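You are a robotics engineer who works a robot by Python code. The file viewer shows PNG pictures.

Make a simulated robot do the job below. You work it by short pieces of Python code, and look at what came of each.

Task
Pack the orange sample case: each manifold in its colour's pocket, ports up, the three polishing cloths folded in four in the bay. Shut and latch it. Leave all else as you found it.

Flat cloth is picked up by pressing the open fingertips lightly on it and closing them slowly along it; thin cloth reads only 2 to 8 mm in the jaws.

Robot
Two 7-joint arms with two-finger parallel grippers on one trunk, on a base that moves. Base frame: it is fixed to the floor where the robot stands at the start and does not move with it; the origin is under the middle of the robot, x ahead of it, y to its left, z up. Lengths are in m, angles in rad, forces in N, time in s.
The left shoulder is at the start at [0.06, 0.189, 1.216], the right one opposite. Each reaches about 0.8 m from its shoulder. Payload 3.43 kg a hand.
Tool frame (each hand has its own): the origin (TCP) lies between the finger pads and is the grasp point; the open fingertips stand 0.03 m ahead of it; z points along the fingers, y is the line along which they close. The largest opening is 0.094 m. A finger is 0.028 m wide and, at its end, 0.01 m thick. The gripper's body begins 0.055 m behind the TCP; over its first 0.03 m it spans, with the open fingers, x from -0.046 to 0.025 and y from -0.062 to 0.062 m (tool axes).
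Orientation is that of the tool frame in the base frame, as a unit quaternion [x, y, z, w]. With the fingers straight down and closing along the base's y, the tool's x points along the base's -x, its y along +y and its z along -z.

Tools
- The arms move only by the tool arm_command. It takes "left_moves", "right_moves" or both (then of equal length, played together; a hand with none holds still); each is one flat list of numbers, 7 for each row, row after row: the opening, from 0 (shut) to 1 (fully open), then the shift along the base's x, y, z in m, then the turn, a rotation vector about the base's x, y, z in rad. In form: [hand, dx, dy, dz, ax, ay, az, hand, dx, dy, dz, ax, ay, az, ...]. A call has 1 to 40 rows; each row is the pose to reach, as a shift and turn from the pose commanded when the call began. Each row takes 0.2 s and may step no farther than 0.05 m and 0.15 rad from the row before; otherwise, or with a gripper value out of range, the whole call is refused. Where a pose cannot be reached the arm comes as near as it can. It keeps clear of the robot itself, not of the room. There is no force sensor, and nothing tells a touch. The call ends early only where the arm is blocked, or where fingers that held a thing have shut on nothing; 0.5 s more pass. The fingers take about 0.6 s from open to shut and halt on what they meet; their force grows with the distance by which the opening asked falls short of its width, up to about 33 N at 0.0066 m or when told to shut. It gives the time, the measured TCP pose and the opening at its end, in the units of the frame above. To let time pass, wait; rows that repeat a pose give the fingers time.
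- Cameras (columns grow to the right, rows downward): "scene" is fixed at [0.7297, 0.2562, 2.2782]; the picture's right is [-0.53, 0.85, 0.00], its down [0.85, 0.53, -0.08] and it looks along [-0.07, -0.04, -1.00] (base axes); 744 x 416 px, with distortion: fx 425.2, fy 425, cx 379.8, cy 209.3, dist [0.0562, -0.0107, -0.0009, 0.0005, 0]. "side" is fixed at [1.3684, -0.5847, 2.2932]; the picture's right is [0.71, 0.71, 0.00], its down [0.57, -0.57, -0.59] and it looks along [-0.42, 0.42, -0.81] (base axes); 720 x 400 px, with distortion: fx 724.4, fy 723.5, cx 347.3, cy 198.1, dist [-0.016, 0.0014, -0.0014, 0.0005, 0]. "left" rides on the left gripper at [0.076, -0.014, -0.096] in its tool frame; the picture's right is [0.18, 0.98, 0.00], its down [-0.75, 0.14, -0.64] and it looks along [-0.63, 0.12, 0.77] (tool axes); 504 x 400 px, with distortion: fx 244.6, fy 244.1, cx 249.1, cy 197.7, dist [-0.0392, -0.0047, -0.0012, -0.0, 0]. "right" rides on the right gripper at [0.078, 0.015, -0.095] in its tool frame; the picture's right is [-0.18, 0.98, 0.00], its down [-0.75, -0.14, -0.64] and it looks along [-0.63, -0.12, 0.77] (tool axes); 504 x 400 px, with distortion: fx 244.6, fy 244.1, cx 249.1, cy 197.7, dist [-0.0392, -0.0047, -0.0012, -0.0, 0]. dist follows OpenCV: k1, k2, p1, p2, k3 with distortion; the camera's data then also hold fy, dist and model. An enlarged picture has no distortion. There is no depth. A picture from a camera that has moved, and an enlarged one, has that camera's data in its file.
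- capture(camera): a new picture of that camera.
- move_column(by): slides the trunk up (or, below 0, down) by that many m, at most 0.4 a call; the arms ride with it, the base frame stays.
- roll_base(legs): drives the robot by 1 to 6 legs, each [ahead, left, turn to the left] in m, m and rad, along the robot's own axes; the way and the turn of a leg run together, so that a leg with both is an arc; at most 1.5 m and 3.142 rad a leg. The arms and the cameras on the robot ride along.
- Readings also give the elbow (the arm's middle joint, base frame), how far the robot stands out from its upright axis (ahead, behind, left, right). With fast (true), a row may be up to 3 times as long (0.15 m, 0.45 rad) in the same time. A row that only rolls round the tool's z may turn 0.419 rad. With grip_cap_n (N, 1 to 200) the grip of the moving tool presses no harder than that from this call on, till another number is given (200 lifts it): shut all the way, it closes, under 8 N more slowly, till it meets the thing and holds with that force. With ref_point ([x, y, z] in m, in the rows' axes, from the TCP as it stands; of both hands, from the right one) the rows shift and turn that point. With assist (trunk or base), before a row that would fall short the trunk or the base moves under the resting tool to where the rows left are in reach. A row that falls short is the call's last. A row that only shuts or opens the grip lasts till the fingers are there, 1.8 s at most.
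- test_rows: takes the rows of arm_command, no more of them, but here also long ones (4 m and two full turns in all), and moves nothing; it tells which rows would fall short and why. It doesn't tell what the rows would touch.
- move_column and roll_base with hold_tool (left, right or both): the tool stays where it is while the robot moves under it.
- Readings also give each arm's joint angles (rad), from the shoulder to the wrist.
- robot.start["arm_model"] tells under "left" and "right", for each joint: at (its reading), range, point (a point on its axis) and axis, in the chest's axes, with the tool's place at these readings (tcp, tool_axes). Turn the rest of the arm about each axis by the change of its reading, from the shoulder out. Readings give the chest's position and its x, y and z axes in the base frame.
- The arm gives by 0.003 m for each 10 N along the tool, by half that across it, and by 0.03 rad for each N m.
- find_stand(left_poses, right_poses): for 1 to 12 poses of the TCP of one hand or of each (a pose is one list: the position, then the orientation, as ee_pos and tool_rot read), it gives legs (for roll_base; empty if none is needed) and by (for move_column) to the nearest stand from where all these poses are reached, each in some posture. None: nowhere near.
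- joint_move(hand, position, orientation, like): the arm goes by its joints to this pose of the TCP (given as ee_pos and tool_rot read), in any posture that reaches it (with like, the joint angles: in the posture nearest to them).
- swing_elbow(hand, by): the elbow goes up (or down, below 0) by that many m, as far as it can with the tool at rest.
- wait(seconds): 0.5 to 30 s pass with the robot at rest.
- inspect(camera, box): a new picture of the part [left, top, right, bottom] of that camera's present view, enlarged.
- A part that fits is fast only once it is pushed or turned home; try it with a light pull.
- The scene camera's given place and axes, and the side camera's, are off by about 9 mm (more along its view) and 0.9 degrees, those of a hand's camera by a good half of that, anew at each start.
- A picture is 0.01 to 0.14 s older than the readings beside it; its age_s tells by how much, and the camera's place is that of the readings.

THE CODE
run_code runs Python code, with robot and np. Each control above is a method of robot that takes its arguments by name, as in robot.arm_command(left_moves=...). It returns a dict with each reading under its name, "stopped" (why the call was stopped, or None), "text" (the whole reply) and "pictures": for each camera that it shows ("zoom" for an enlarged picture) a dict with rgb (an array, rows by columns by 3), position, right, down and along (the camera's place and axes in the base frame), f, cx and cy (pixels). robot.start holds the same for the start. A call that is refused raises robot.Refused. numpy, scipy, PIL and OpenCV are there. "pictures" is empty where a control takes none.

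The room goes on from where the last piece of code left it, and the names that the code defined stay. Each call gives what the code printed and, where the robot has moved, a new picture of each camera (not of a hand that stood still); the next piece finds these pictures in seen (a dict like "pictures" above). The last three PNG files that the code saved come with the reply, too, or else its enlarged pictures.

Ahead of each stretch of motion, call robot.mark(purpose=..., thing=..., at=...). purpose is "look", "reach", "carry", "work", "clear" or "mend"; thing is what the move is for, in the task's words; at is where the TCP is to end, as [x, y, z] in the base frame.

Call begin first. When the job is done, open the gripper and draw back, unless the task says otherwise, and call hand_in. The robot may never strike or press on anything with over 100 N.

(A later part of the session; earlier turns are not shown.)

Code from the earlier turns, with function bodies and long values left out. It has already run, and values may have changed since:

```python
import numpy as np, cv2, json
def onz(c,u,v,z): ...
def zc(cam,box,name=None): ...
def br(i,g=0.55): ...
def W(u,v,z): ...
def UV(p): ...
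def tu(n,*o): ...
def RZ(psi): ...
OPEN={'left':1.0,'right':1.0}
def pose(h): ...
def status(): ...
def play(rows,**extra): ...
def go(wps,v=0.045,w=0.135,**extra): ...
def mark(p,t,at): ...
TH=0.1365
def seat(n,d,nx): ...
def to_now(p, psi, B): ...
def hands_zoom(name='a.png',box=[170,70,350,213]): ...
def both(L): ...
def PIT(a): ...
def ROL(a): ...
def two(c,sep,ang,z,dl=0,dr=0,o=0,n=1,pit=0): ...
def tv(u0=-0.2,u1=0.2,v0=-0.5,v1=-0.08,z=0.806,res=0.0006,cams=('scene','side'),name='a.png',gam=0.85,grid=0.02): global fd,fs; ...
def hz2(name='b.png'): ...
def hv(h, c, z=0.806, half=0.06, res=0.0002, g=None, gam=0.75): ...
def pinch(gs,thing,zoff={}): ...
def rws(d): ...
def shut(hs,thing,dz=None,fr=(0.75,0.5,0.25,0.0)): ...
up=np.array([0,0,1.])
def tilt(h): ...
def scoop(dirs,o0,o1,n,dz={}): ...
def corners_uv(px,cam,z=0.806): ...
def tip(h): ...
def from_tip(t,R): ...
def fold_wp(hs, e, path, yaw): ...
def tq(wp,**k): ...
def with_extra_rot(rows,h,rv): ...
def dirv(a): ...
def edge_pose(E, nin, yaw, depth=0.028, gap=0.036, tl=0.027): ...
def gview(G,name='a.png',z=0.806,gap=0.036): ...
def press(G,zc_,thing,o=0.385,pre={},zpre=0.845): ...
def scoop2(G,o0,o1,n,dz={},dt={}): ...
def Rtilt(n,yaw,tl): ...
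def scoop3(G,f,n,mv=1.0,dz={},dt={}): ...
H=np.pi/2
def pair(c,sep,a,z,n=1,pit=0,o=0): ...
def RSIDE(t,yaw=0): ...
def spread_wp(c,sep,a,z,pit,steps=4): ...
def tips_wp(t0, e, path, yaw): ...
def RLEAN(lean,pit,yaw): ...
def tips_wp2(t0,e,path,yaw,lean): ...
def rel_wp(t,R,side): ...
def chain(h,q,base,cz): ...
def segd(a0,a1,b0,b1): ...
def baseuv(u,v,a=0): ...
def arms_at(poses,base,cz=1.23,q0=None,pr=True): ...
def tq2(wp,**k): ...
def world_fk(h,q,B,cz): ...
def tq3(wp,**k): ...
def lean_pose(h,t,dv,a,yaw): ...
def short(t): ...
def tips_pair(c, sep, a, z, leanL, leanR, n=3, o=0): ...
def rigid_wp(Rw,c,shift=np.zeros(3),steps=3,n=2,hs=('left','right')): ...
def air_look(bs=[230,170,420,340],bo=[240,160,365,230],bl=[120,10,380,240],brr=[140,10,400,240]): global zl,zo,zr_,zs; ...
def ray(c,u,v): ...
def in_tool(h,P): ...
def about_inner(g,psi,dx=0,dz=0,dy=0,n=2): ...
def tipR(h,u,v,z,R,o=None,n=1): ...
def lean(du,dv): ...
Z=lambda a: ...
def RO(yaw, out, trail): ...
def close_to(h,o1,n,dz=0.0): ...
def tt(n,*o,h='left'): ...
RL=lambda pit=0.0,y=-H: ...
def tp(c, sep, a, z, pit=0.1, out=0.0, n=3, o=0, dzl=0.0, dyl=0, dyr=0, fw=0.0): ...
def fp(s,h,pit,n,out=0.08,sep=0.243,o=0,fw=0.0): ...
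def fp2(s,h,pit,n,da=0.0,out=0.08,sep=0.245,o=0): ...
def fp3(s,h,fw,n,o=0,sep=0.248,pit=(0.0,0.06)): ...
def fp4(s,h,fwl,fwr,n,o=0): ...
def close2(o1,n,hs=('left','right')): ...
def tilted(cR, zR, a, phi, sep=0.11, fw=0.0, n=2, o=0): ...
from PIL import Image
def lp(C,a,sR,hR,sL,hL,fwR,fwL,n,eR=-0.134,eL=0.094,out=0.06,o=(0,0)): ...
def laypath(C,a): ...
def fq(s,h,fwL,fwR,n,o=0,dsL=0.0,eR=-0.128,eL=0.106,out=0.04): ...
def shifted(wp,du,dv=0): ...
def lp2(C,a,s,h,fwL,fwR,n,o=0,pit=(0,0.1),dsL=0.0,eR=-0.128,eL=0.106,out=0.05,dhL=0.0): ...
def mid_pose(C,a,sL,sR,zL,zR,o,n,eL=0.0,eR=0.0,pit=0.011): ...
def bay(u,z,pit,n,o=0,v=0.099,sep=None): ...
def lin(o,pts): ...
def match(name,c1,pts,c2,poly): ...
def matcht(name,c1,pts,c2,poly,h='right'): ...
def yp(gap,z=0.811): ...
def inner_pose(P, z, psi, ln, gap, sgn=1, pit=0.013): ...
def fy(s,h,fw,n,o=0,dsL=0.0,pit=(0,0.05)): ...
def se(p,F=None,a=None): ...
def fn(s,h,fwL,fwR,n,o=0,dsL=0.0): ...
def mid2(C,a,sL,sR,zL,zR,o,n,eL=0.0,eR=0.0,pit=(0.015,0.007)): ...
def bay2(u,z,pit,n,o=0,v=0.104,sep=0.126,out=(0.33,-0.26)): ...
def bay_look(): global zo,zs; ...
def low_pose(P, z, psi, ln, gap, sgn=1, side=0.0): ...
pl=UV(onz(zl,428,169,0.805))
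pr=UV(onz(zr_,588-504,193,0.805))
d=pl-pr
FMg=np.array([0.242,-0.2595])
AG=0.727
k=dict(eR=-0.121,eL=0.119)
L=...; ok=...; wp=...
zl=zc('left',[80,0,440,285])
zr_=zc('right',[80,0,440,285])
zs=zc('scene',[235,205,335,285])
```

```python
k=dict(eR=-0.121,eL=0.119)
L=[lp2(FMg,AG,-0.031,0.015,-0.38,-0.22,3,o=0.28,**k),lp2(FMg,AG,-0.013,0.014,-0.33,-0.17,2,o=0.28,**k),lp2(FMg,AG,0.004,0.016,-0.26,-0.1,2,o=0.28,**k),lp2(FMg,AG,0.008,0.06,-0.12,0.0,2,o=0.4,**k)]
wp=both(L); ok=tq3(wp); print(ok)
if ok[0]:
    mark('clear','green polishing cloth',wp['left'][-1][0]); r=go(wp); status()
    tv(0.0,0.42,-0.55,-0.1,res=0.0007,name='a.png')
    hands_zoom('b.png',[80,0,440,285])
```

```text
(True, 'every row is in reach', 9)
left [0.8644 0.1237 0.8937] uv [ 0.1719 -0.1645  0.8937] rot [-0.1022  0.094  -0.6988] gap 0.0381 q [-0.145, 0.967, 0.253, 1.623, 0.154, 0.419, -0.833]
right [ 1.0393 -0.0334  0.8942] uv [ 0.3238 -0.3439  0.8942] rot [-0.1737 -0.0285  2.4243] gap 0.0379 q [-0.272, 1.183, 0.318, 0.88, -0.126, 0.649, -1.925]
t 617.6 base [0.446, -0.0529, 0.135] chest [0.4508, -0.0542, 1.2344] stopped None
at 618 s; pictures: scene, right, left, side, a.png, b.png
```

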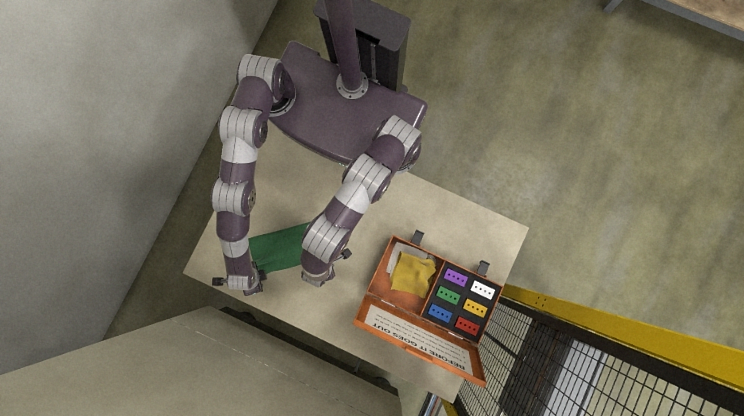

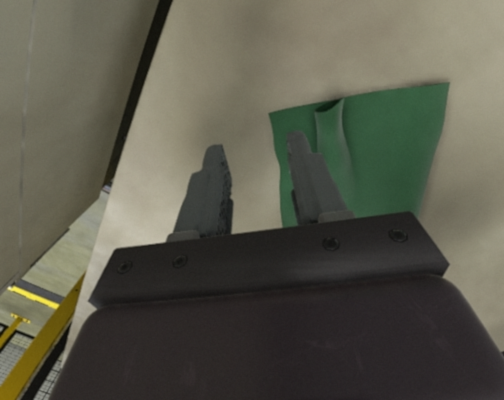

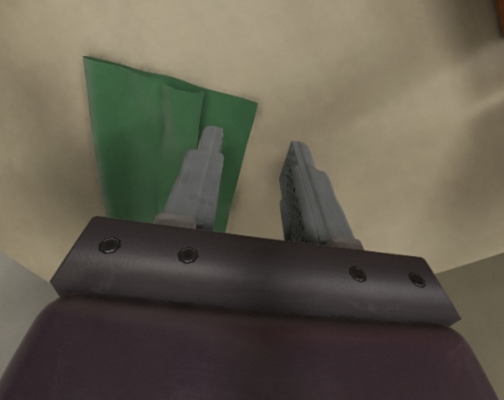

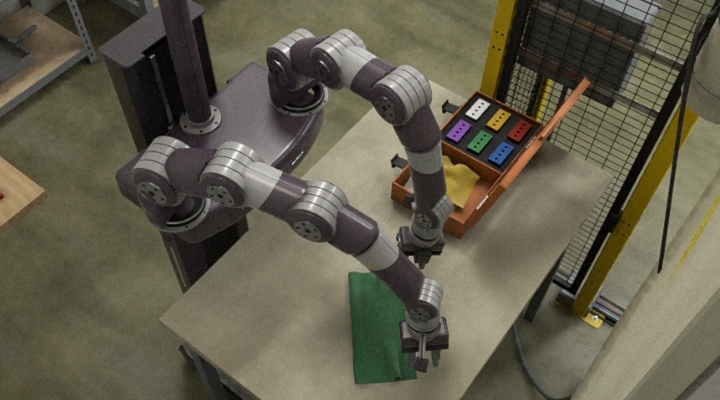

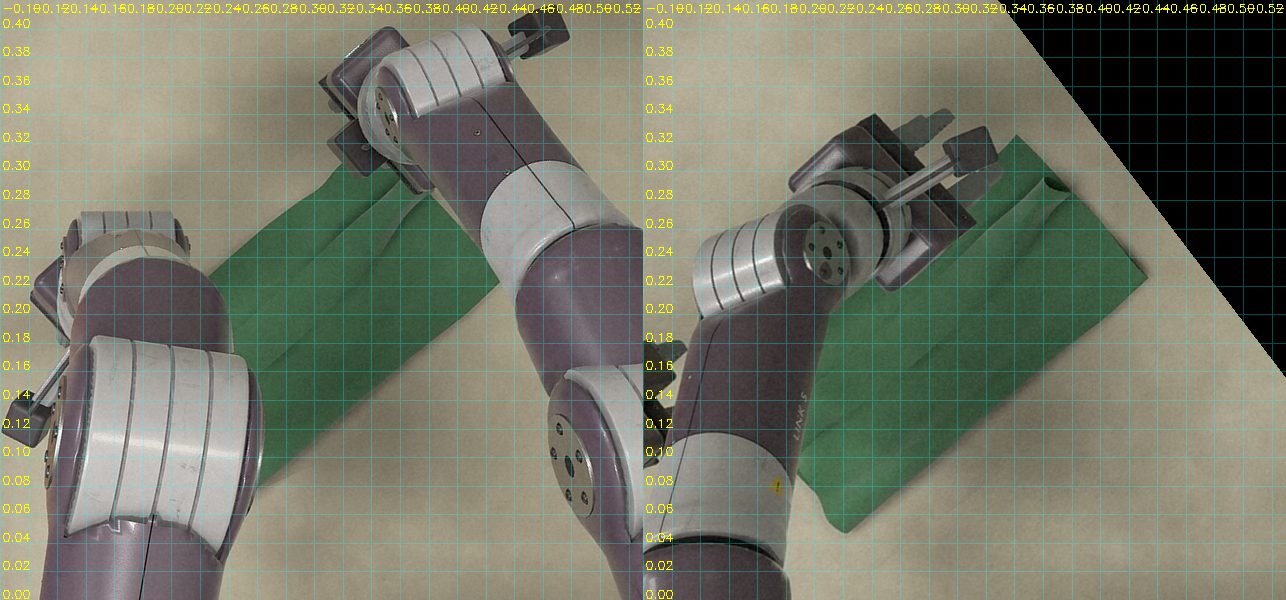

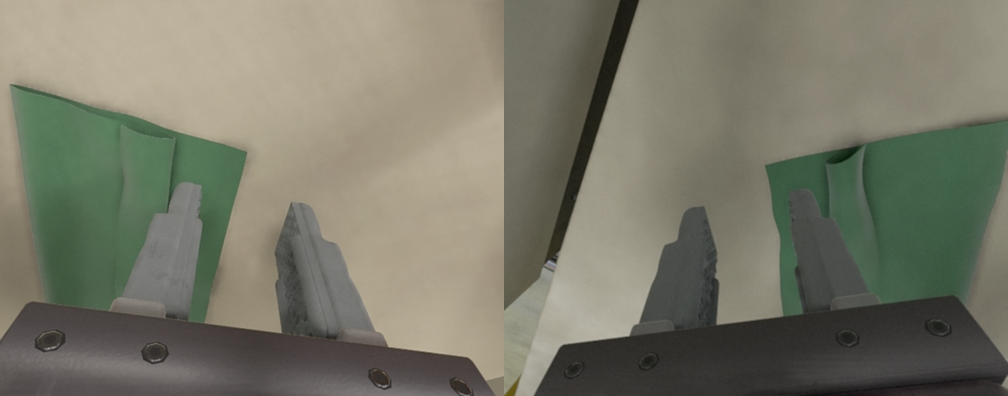

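```python
zl=zc('left',[120,50,280,177]); zr_=zc('right',[250,70,410,197]); Image.fromarray(br(np.hstack([zl['rgb'],zr_['rgb']]),0.7)).save('b.png')
zs=zc('side',[330,270,440,390]); zo=zc('scene',[240,210,330,285]); Image.fromarray(br(np.vstack([zs['rgb'],zo['rgb'][:,:720]]),0.75)).save('a.png')
```

```text
at 618 s; pictures: b.png, a.png
```

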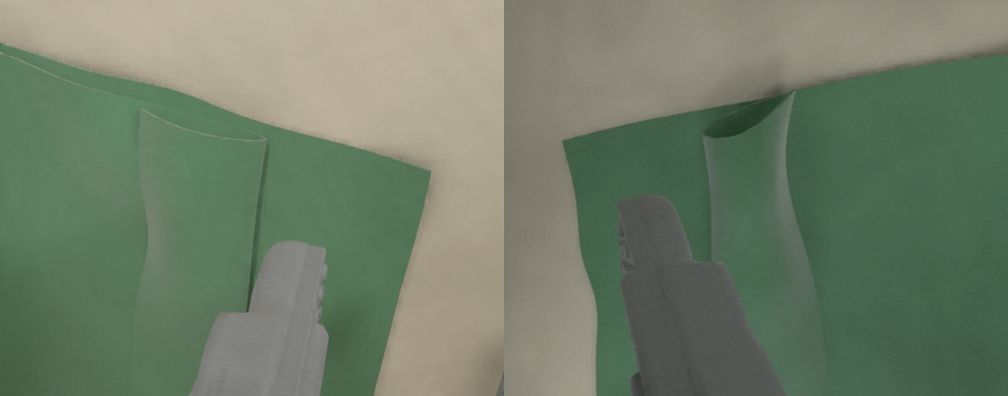

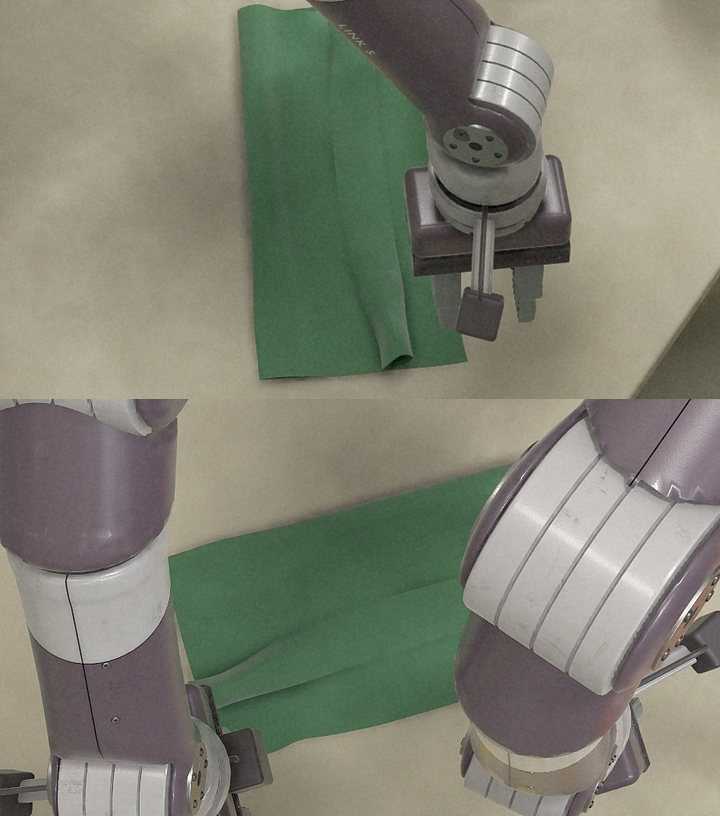

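```python
for n,c,px,z in (('L corner',zl,(142,110),0.810),('L edge',zl,(148,240),0.809),('L edge2',zl,(133,370),0.809),('L fold',zl,(266,140),0.809),('L fold2',zl,(250,300),0.809),
                 ('R corner',zr_,(795-504,90),0.809),('R edge',zr_,(800-504,230),0.809),('R edge2',zr_,(824-504,360),0.809),('R fold',zr_,(704-504,136),0.811),('R fold2',zr_,(712-504,260),0.811),
                 ('mid edge',zo,(400,590-399),0.809),('mid fold',zo,(410,640-399),0.809),('mid far',zo,(420,715-399),0.805),('mid near',zo,(360,508-399),0.808)):
    print(n,se(UV(onz(c,*px,z)),FMg,AG))
p=tu('Rc',(zr_,795-504,90),(zs,384,369)); p=tu('Rtop',(zr_,725-504,140),(zs,403,355)); p=tu('Rfar',(zr_,563-504,140),(zs,467,361))
```

```text
L corner (-0.0704, 0.1347)
L edge (-0.0693, 0.1014)
L edge2 (-0.0739, 0.0586)
L fold (-0.0398, 0.1346)
L fold2 (-0.0401, 0.091)
R corner (-0.0581, -0.1395)
R edge (-0.0603, -0.1028)
R edge2 (-0.0682, -0.0606)
R fold (-0.0357, -0.1325)
R fold2 (-0.0365, -0.0983)
mid edge (-0.0788, 0.0051)
mid fold (-0.0471, 0.0028)
mid far (-0.0007, -0.0044)
mid near (-0.1353, -0.0055)
Rc [ 0.2897 -0.4016  0.8117] [0.0025, 0.0025]
Rtop [ 0.292  -0.3819  0.7991] [0.003, 0.003]
Rfar [ 0.3308 -0.3645  0.8171] [0.0031, 0.0031]
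at 618 s; pictures: none, as the robot has not moved
```

```python
fg=np.array([np.cos(AG),np.sin(AG)]); eg=np.array([-fg[1],fg[0]])
def hem(sL,sR,zL,zR,o,n,tl=0.012,e=0.095):
    res=[]
    for s,z,sg,pt,oo in ((sL,zL,1,0.015,o[0]),(sR,zR,-1,0.007,o[1])):
        t=FMg+s*fg+sg*e*eg; R=lean(*(tl*fg))*PIT(pt)*RZ(TH+AG-sg*H); res.append((W(t[0],t[1],z),R,oo,n))
    return tuple(res)
L=[hem(-0.078,-0.07,0.865,0.865,(0.16,0.16),3),hem(-0.091,-0.083,0.843,0.843,(0.14,0.14),2),hem(-0.091,-0.083,0.835,0.8345,(0.14,0.14),2)]
wp=both(L); ok=tq3(wp); print(ok)
if ok[0]:
    mark('mend','green polishing cloth',wp['left'][-1][0]); r=go(wp); status()
    print({h:(round(r[h+'_ee_pos'][2]-wp[h][-1][0][2],4),tilt(h)) for h in wp})
    hands_zoom('b.png',[130,40,400,254])
```

```text
(True, 'every row is in reach', 7)
left [0.8162 0.0311 0.8355] uv [ 0.1116 -0.2496  0.8355] rot [ 0.0204 -0.0143 -0.7105] gap 0.0122 q [-0.461, 0.956, 0.51, 1.599, -0.302, 0.063, -0.082]
right [ 0.9645 -0.0861  0.8354] uv [ 0.2425 -0.3859  0.8354] rot [-0.0078 -0.0182  2.4366] gap 0.012 q [-0.194, 1.105, 0.49, 1.079, 0.017, 0.452, -2.122]
t 619.9 base [0.446, -0.0529, 0.135] chest [0.4498, -0.0549, 1.2347] stopped None
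{'left': (np.float64(0.0005), array([0.0218, 0.011 ])), 'right': (np.float64(0.0009), array([0.0119, 0.0095]))}
at 620 s; pictures: scene, right, left, side, b.png
```

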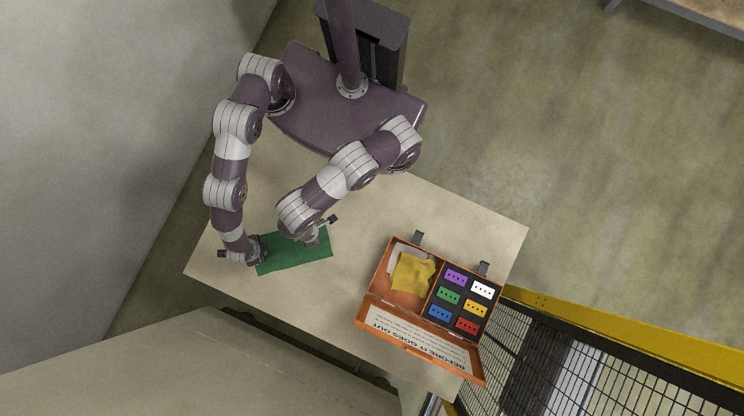

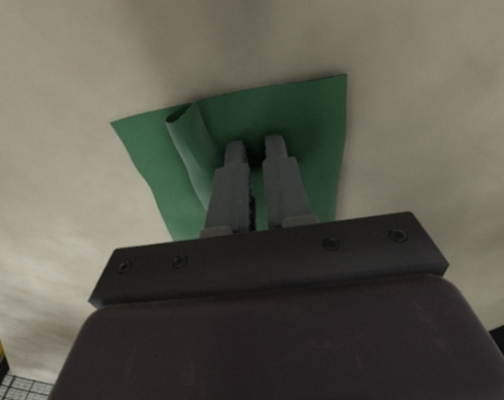

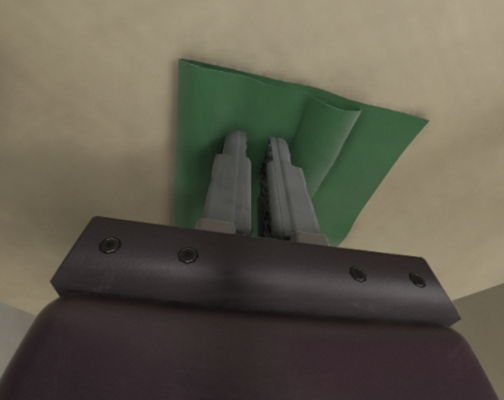

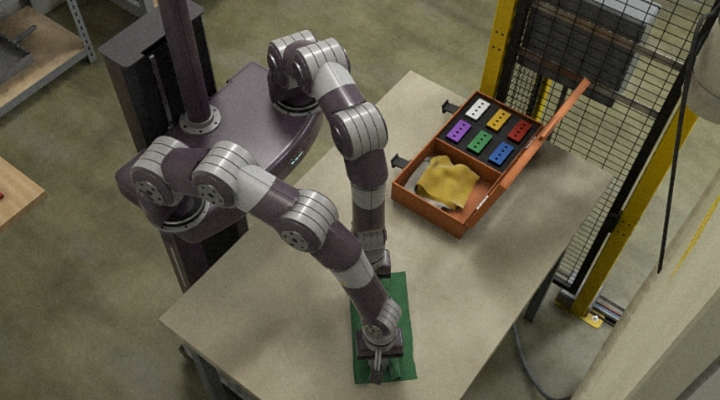

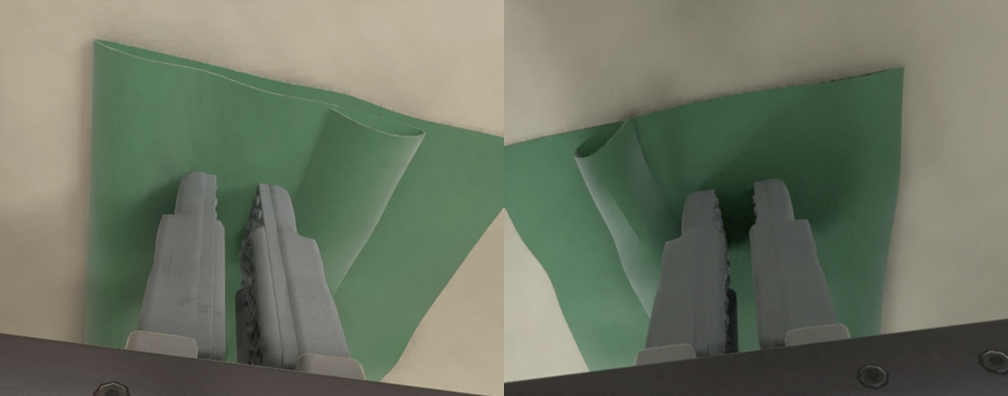

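```python
def stroke(o1,n,dz={},dt={}):
    rows={}
    for h in o1:
        o0=OPEN[h]; rv=-dt.get(h,0)*np.cross(up,dirv(AG))
        rows[h]=np.array([[o0+(o1[h]-o0)*k/n,*(dirv(AG)[:2]*(o1[h]-o0)*0.094/2*k/n),dz.get(h,0),*rv] for k in range(1,n+1)])
    r=play(rows); print('gaps',{h:r[h+'_finger_gap'] for h in o1},'z',{h:round(r[h+'_ee_pos'][2],4) for h in o1},{h:tilt(h) for h in o1},r['time_s']); return r
print(dirv(AG),W(*fg,0)-W(0,0,0))
r=stroke({'left':0.5,'right':0.5},5,dz={'left':-0.0008,'right':-0.0008})
hands_zoom('b.png',[130,40,400,254])
```

```text
[0.6498 0.7601 0.    ] [0.6498 0.7601 0.    ]
gaps {'left': 0.0468, 'right': 0.0473} z {'left': 0.8356, 'right': 0.8356} {'left': array([0.0199, 0.0075]), 'right': array([0.0127, 0.0068])} 621.2
at 621 s; pictures: scene, right, left, side, b.png
```

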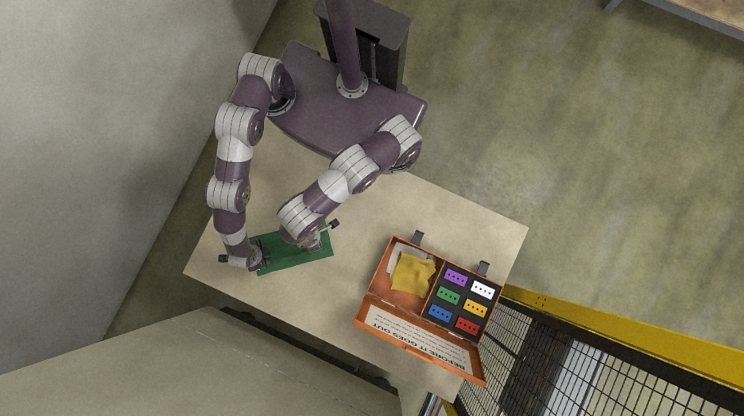

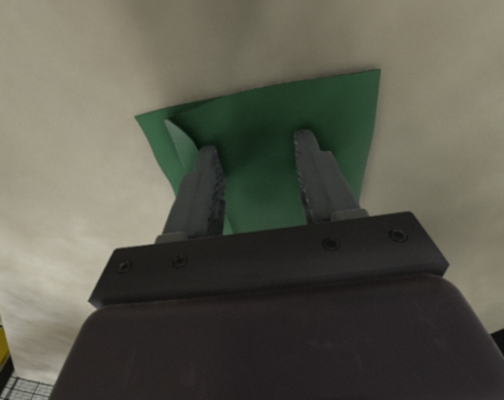

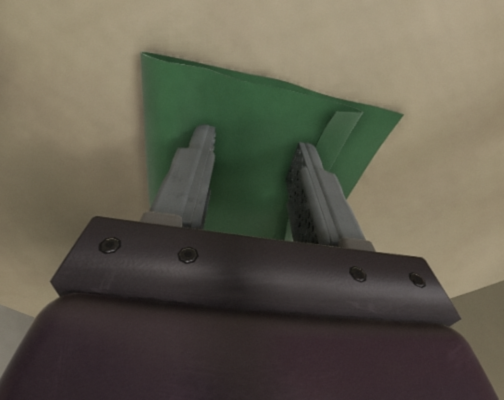

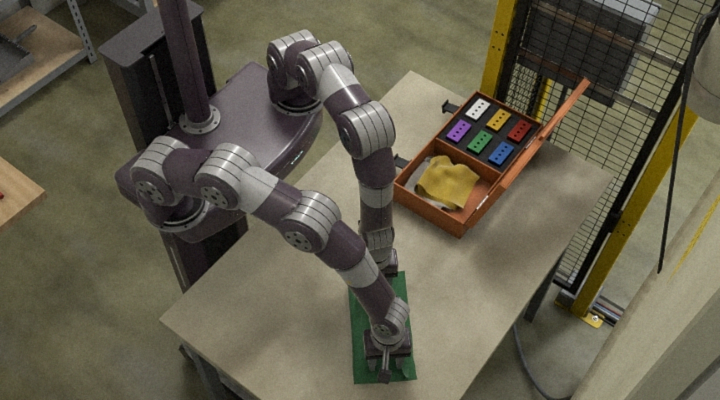

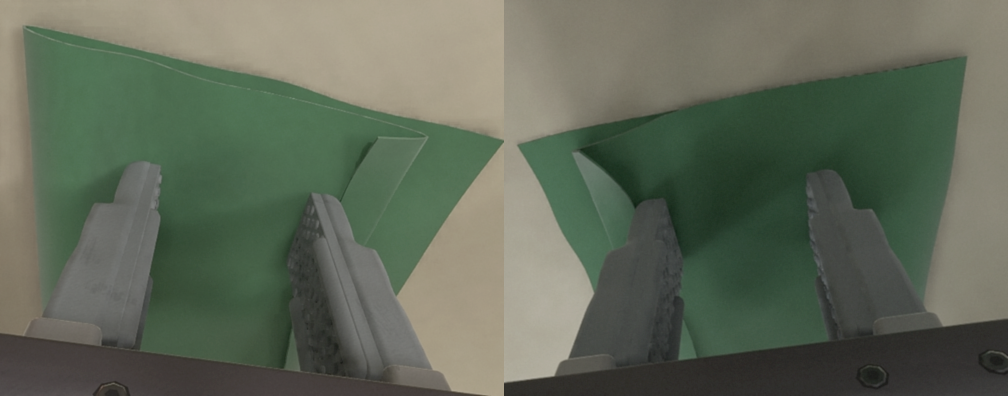

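```python
r=stroke({'left':0.95,'right':0.92},5,dz={'left':0.0001,'right':0.0001})
hands_zoom('b.png',[90,20,440,297])
zs=zc('side',[330,270,440,390]); zo=zc('scene',[240,210,340,285]); Image.fromarray(br(np.vstack([zs['rgb'],zo['rgb'][:,:720]]),0.75)).save('a.png')
```

```text
gaps {'left': 0.0895, 'right': 0.0864} z {'left': 0.8359, 'right': 0.8359} {'left': array([0.0216, 0.0066]), 'right': array([0.0101, 0.0105])} 622.6
at 623 s; pictures: scene, right, left, side, b.png, a.png
```

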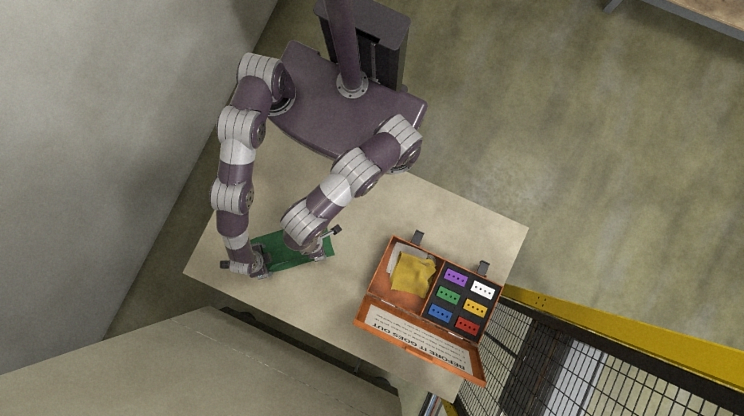

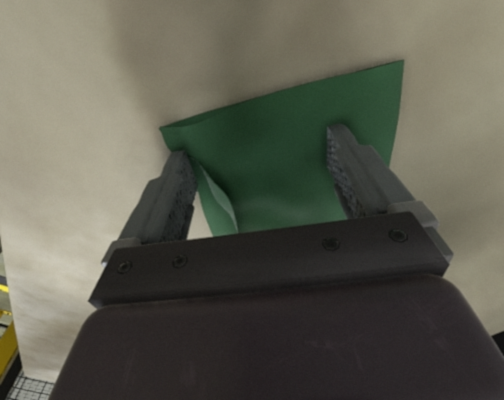

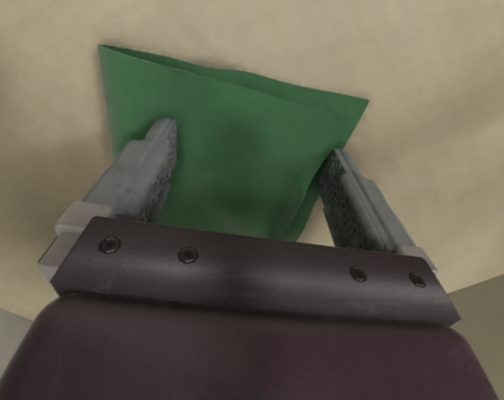

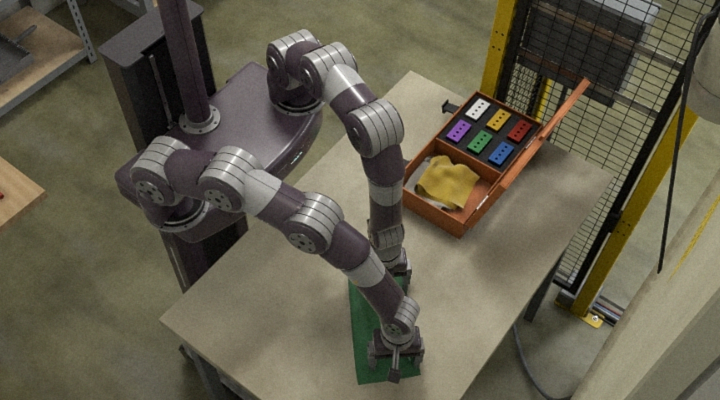

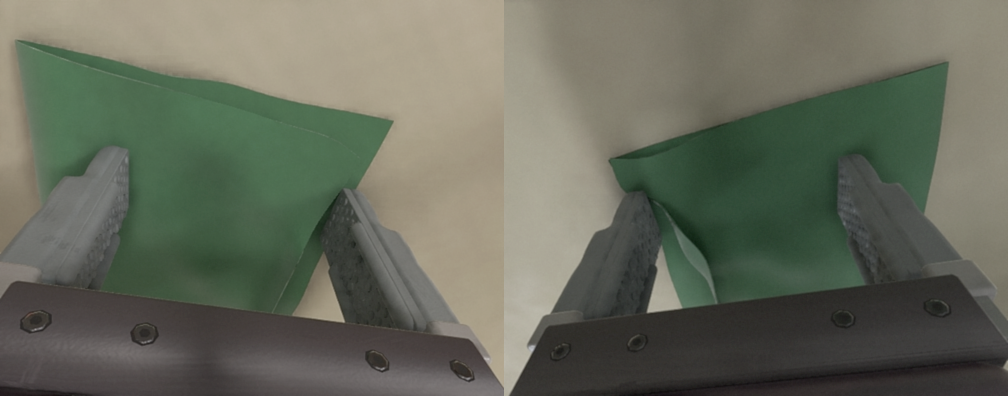

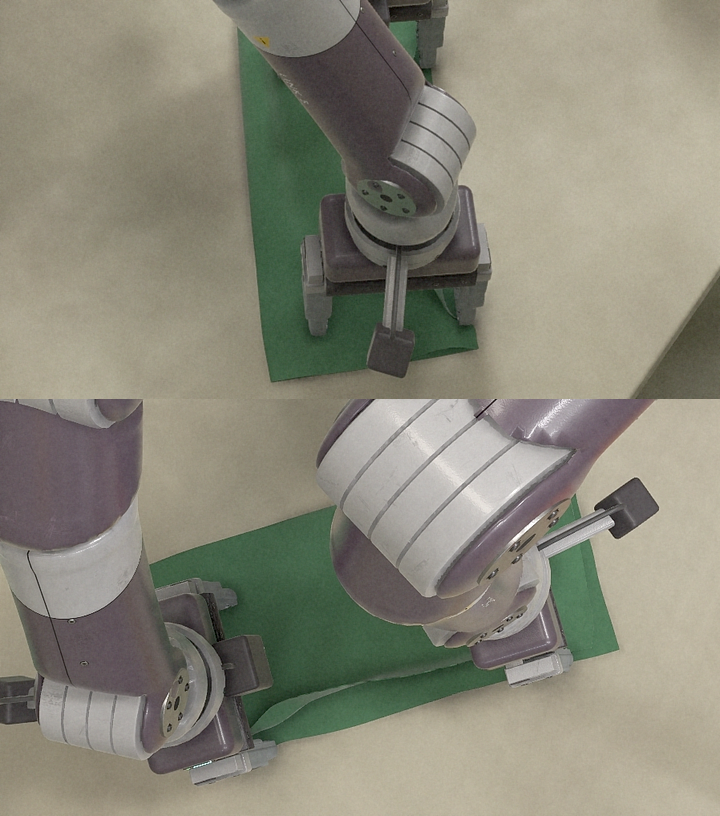

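```python
zl=zc('left',[90,20,440,297]); zr_=zc('right',[90,20,440,297])
P={}
for n,c,px,z in (('farL',zl,(392,121),0.805),('topL',zl,(352,146),0.807),('foldL',zl,(16,41),0.808),('farR',zr_,(610-504,159),0.805),('foldR',zr_,(948-504,62),0.808),('midfar',zo,(380,719-399),0.805),('midtop',zo,(370,686-399),0.808),('midnear',zo,(320,510-399),0.808)):
    P[n]=UV(onz(c,*px,z)); print(n,se(P[n],FMg,AG))
```

```text
farL (-0.0008, 0.1418)
topL (-0.0128, 0.1302)
foldL (-0.1347, 0.1428)
farR (0.0077, -0.127)
foldR (-0.1271, -0.1408)
midfar (-0.0005, -0.0124)
midtop (-0.0219, -0.0123)
midnear (-0.1363, -0.0132)
at 623 s; pictures: 2056_zoom.png, 2057_zoom.png
```

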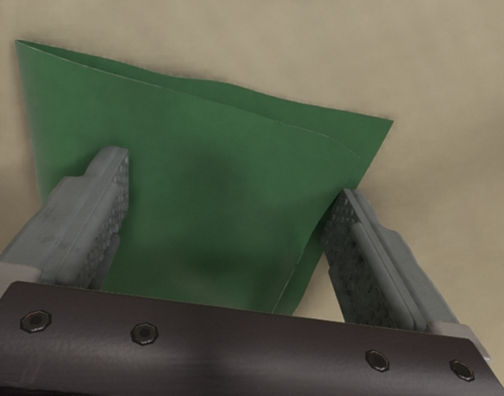

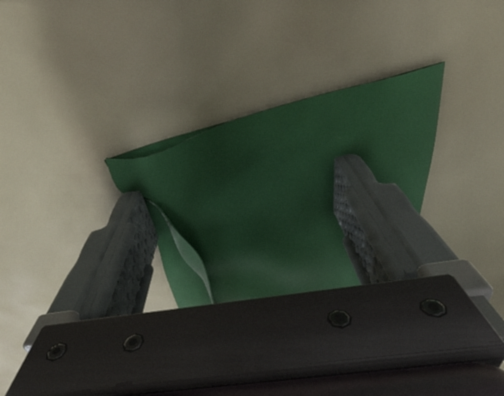

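```python
Cm=FMg-0.0615*fg+0.002*eg
L=[hem(-0.052,-0.046,0.862,0.862,(0.9,0.9),2,tl=0,e=0.097),
   tp(Cm,0.185,AG-0.75,0.845,0.011,n=5,o=0.7),
   mid2(FMg,AG,-0.001,-0.122,0.858,0.858,0.6,6,eL=0.003,eR=0.001)]
wp=both(L); ok=tq3(wp); print(ok)
if ok[0]:
    mark('reach','green polishing cloth',wp['left'][-1][0]); r=go(wp); status()
    hands_zoom('b.png',[60,0,460,317])
    a=hv('left',tuple(FMg-0.01*fg),half=0.075,res=0.00025); b=hv('right',tuple(FMg-0.125*fg),half=0.075,res=0.00025); Image.fromarray(np.hstack([a,b])).save('a.png')
```

```text
(True, 'every row is in reach', 16)
left [0.946  0.0406 0.8563] uv [ 0.2415 -0.2579  0.8563] rot [ 0.0251 -0.0151 -2.2786] gap 0.0563 q [-0.347, 1.232, 0.131, 1.3, -0.007, 0.454, -2.058]
right [ 0.8668 -0.0523  0.8559] uv [ 0.1504 -0.3391  0.8559] rot [-0.0083 -0.0062  0.8691] gap 0.0564 q [-0.372, 0.827, 0.693, 1.37, -0.042, 0.244, -0.323]
t 627.0 base [0.446, -0.0529, 0.135] chest [0.4502, -0.0548, 1.2346] stopped None
at 627 s; pictures: scene, right, left, side, b.png, a.png
```

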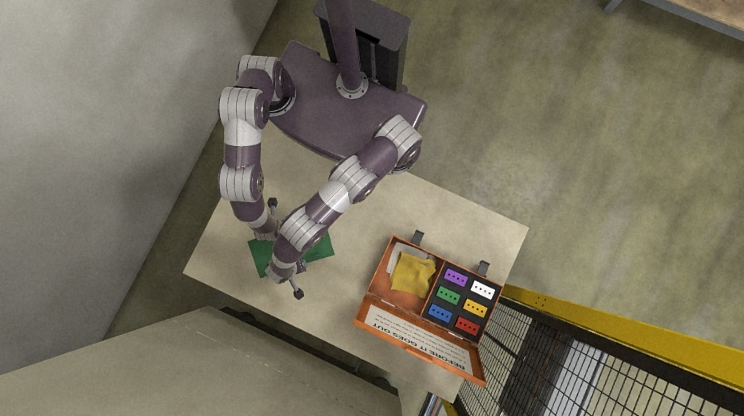

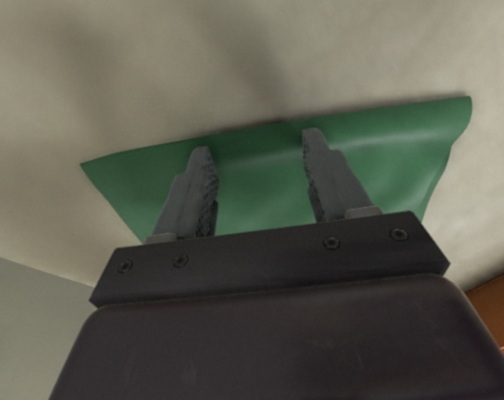

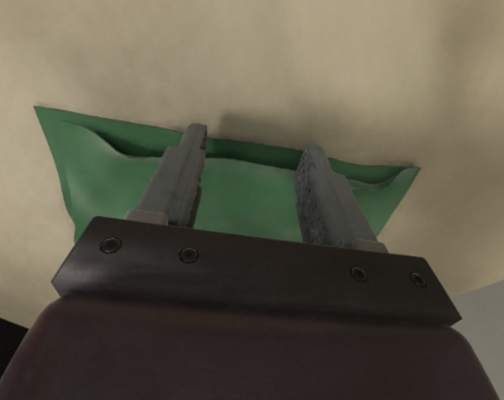

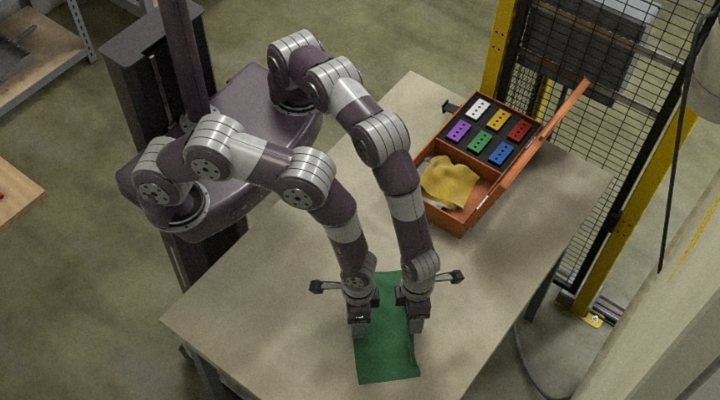

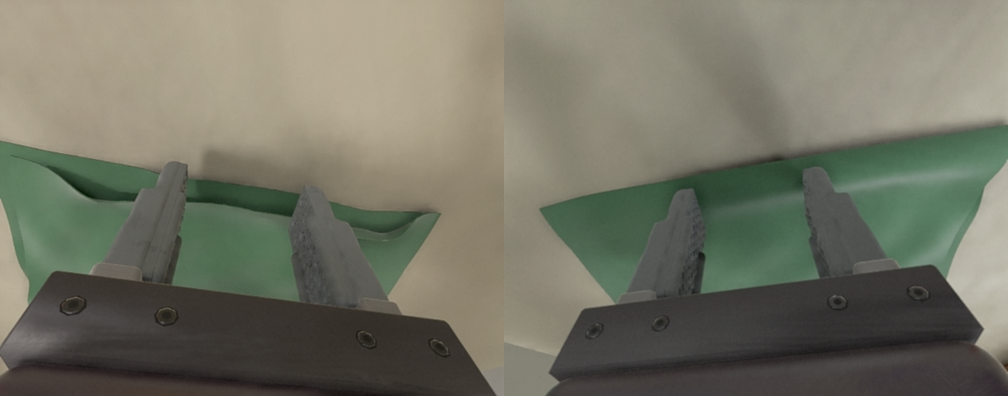

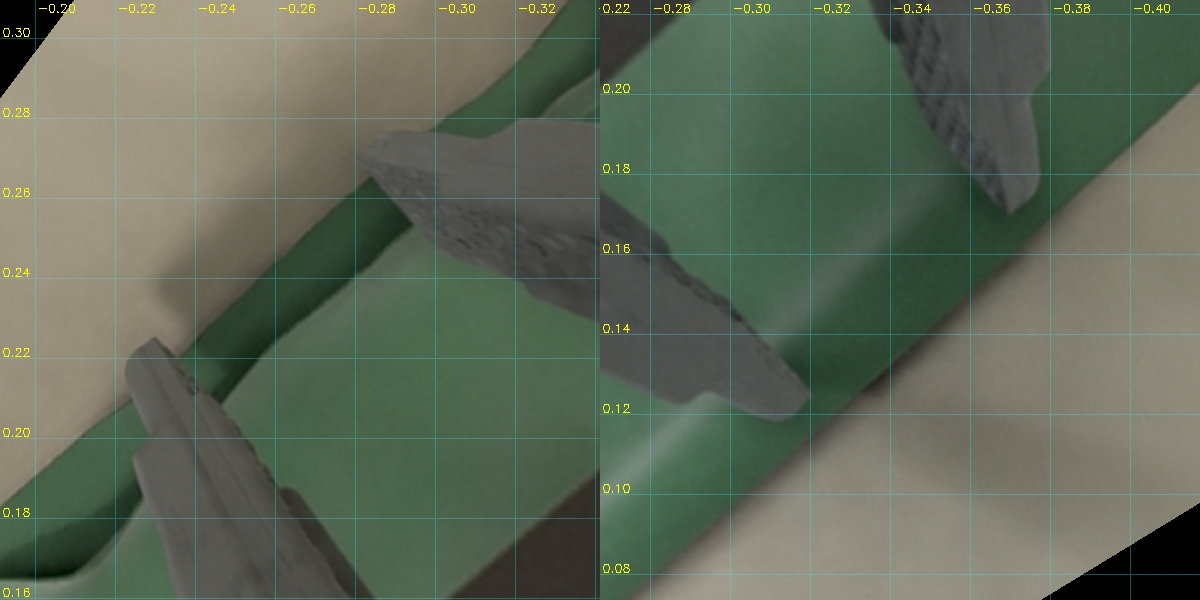

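```python
k=dict(eL=0.003,eR=0.001)
L=[mid2(FMg,AG,0.014,-0.123,0.843,0.841,0.6,2,**k),mid2(FMg,AG,0.016,-0.123,0.8372,0.8325,0.6,2,**k),mid2(FMg,AG,-0.003,-0.123,0.837,0.832,0.6,3,**k)]
wp=both(L); ok=tq3(wp); print(ok)
if ok[0]:
    mark('reach','green polishing cloth',wp['left'][-1][0]); r=go(wp); status()
    print({h:(round(r[h+'_ee_pos'][2]-wp[h][-1][0][2],4),tilt(h)) for h in wp})
    hands_zoom('b.png',[130,40,400,254])
    a=hv('left',tuple(FMg-0.01*fg),half=0.075,res=0.00025); b=hv('right',tuple(FMg-0.125*fg),half=0.075,res=0.00025); Image.fromarray(np.hstack([a,b])).save('a.png')
```

```text
(True, 'every row is in reach', 7)
left [0.9436 0.0388 0.8373] uv [ 0.2388 -0.2593  0.8373] rot [ 0.0125 -0.0025 -2.2795] gap 0.0563 q [-0.353, 1.292, 0.129, 1.246, -0.007, 0.463, -2.054]
right [ 0.8671 -0.0539  0.8342] uv [ 0.1504 -0.3408  0.8342] rot [ 0.     -0.0062  0.8602] gap 0.0564 q [-0.361, 0.899, 0.691, 1.321, -0.002, 0.222, -0.363]
t 629.4 base [0.446, -0.0529, 0.135] chest [0.4494, -0.0547, 1.2345] stopped None
{'left': (np.float64(0.0003), array([0.0101, 0.001 ])), 'right': (np.float64(0.0022), array([0.0057, 0.0017]))}
at 629 s; pictures: scene, right, left, side, b.png, a.png
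```

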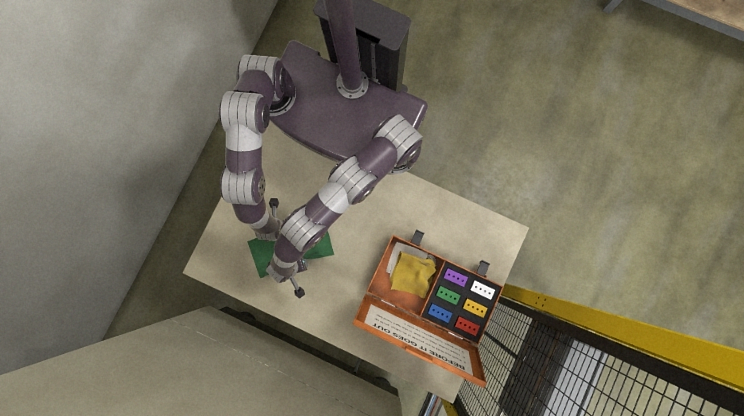

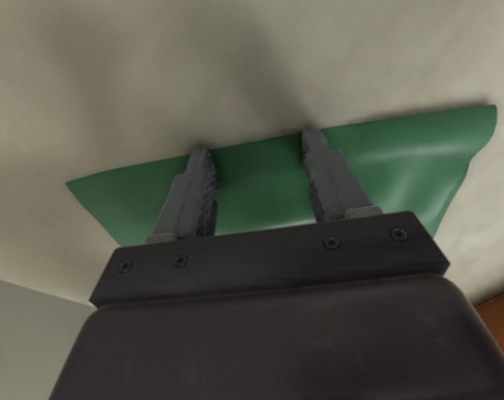

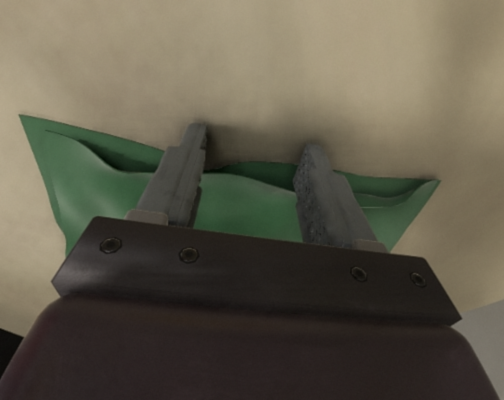

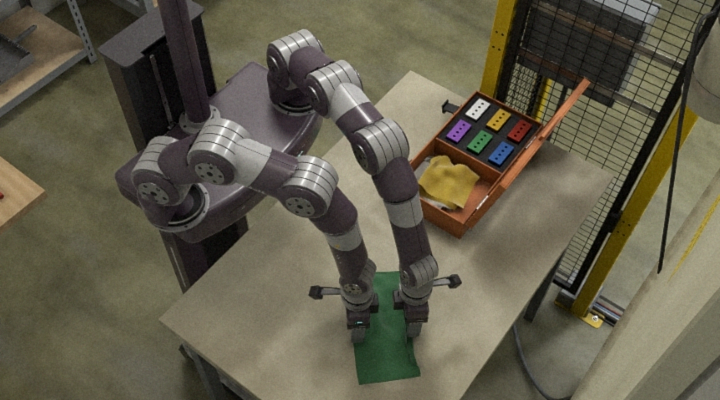

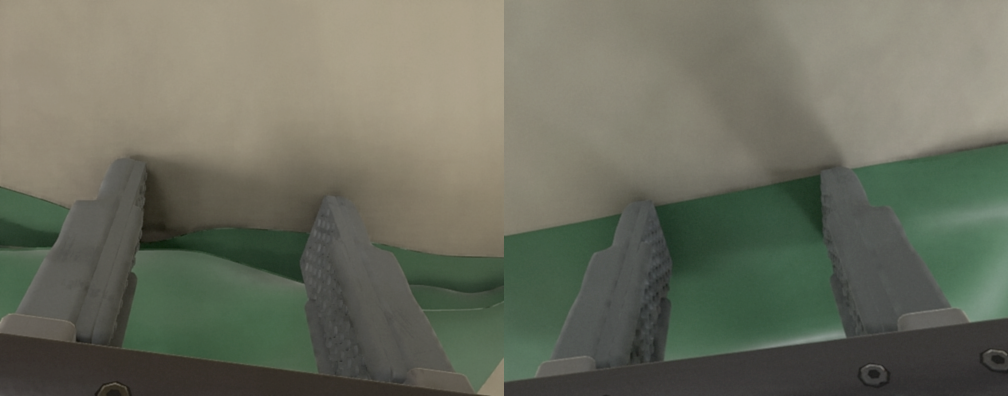

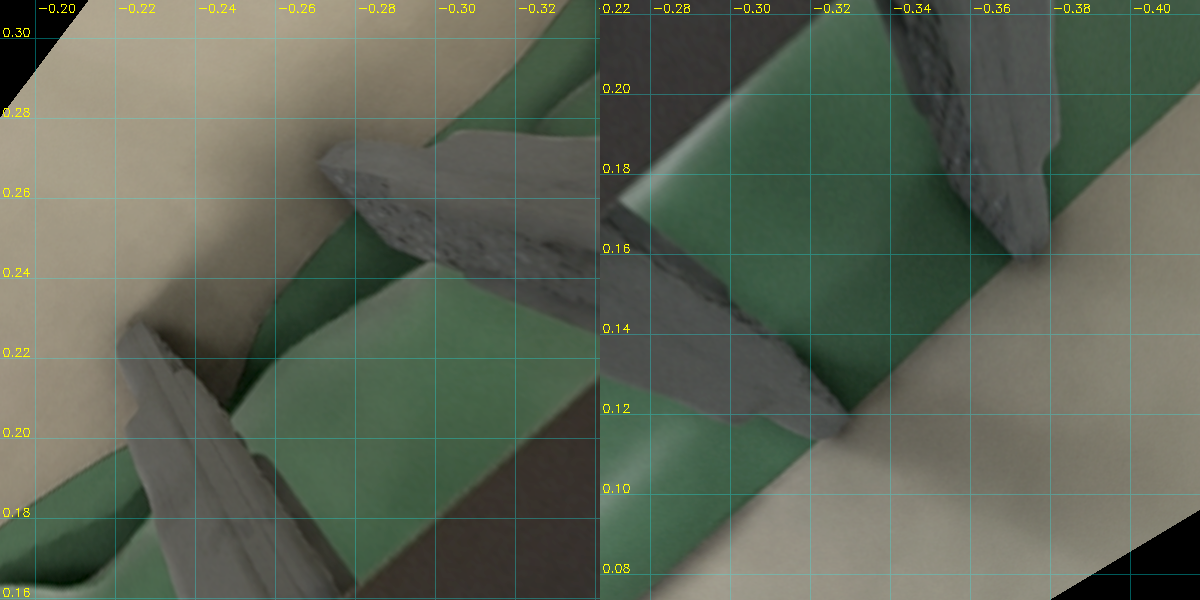

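```python
zl=zc('left',[160,115,280,210]); zs=zc('side',[395,290,445,360]); 
Image.fromarray(br(zl['rgb'],0.6)).resize((1008,792)).save('b.png'); Image.fromarray(br(zs['rgb'],0.7)).save('a.png')
```

```text
at 629 s; pictures: b.png, a.png
```

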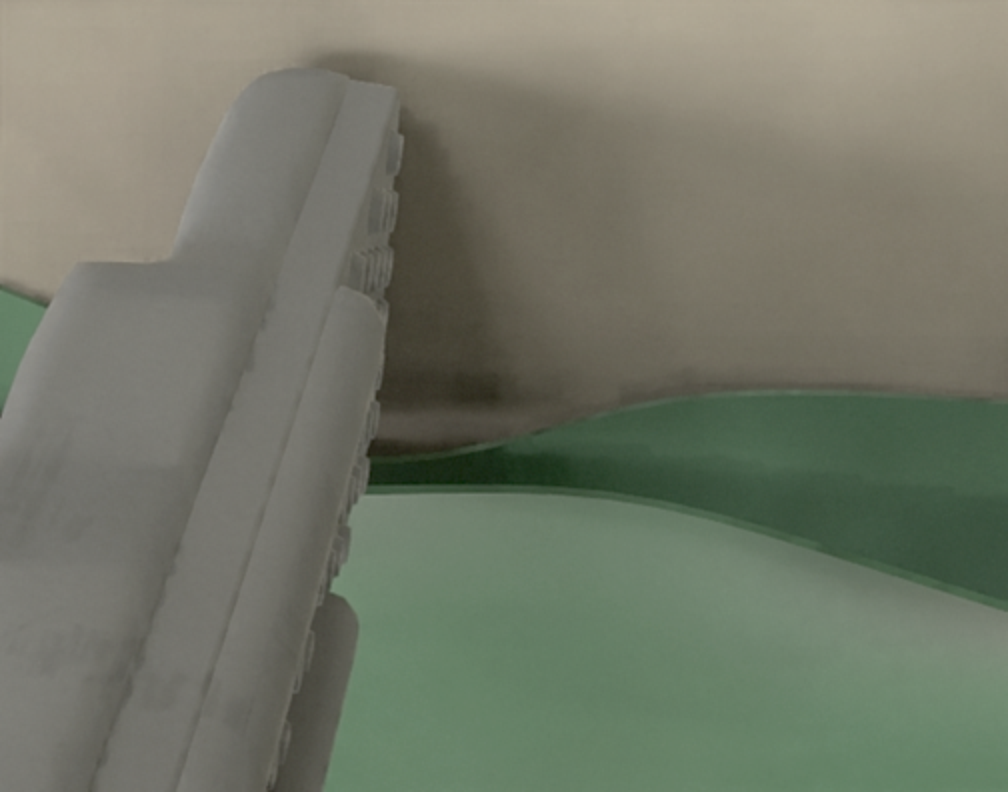

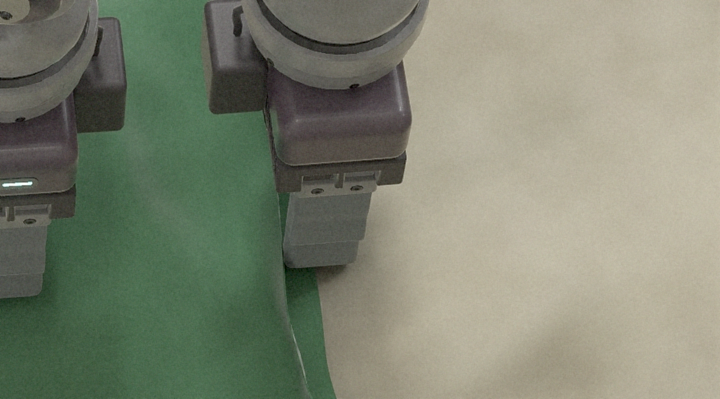

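```python
mark('mend','green polishing cloth',pose('left')[0]+[0,0,0.004])
r=play({'left':np.array([[0.6,0,0,0.004,0,0,0]])}); status()
zl=zc('left',[130,90,370,280]); Image.fromarray(br(zl['rgb'],0.6)).resize((1008,792)).save('b.png')
```

```text
left [0.9434 0.039  0.8412] uv [ 0.2387 -0.2591  0.8412] rot [ 0.0125 -0.0025 -2.2795] gap 0.0563 q [-0.351, 1.279, 0.131, 1.257, -0.007, 0.463, -2.054]
right [ 0.8671 -0.0539  0.8342] uv [ 0.1504 -0.3408  0.8342] rot [ 0.     -0.0062  0.8602] gap 0.0564 q [-0.361, 0.899, 0.691, 1.321, -0.002, 0.222, -0.365]
t 630.1 base [0.446, -0.0529, 0.135] chest [0.4495, -0.0547, 1.2345] stopped None
at 630 s; pictures: scene, left, side, b.png
```

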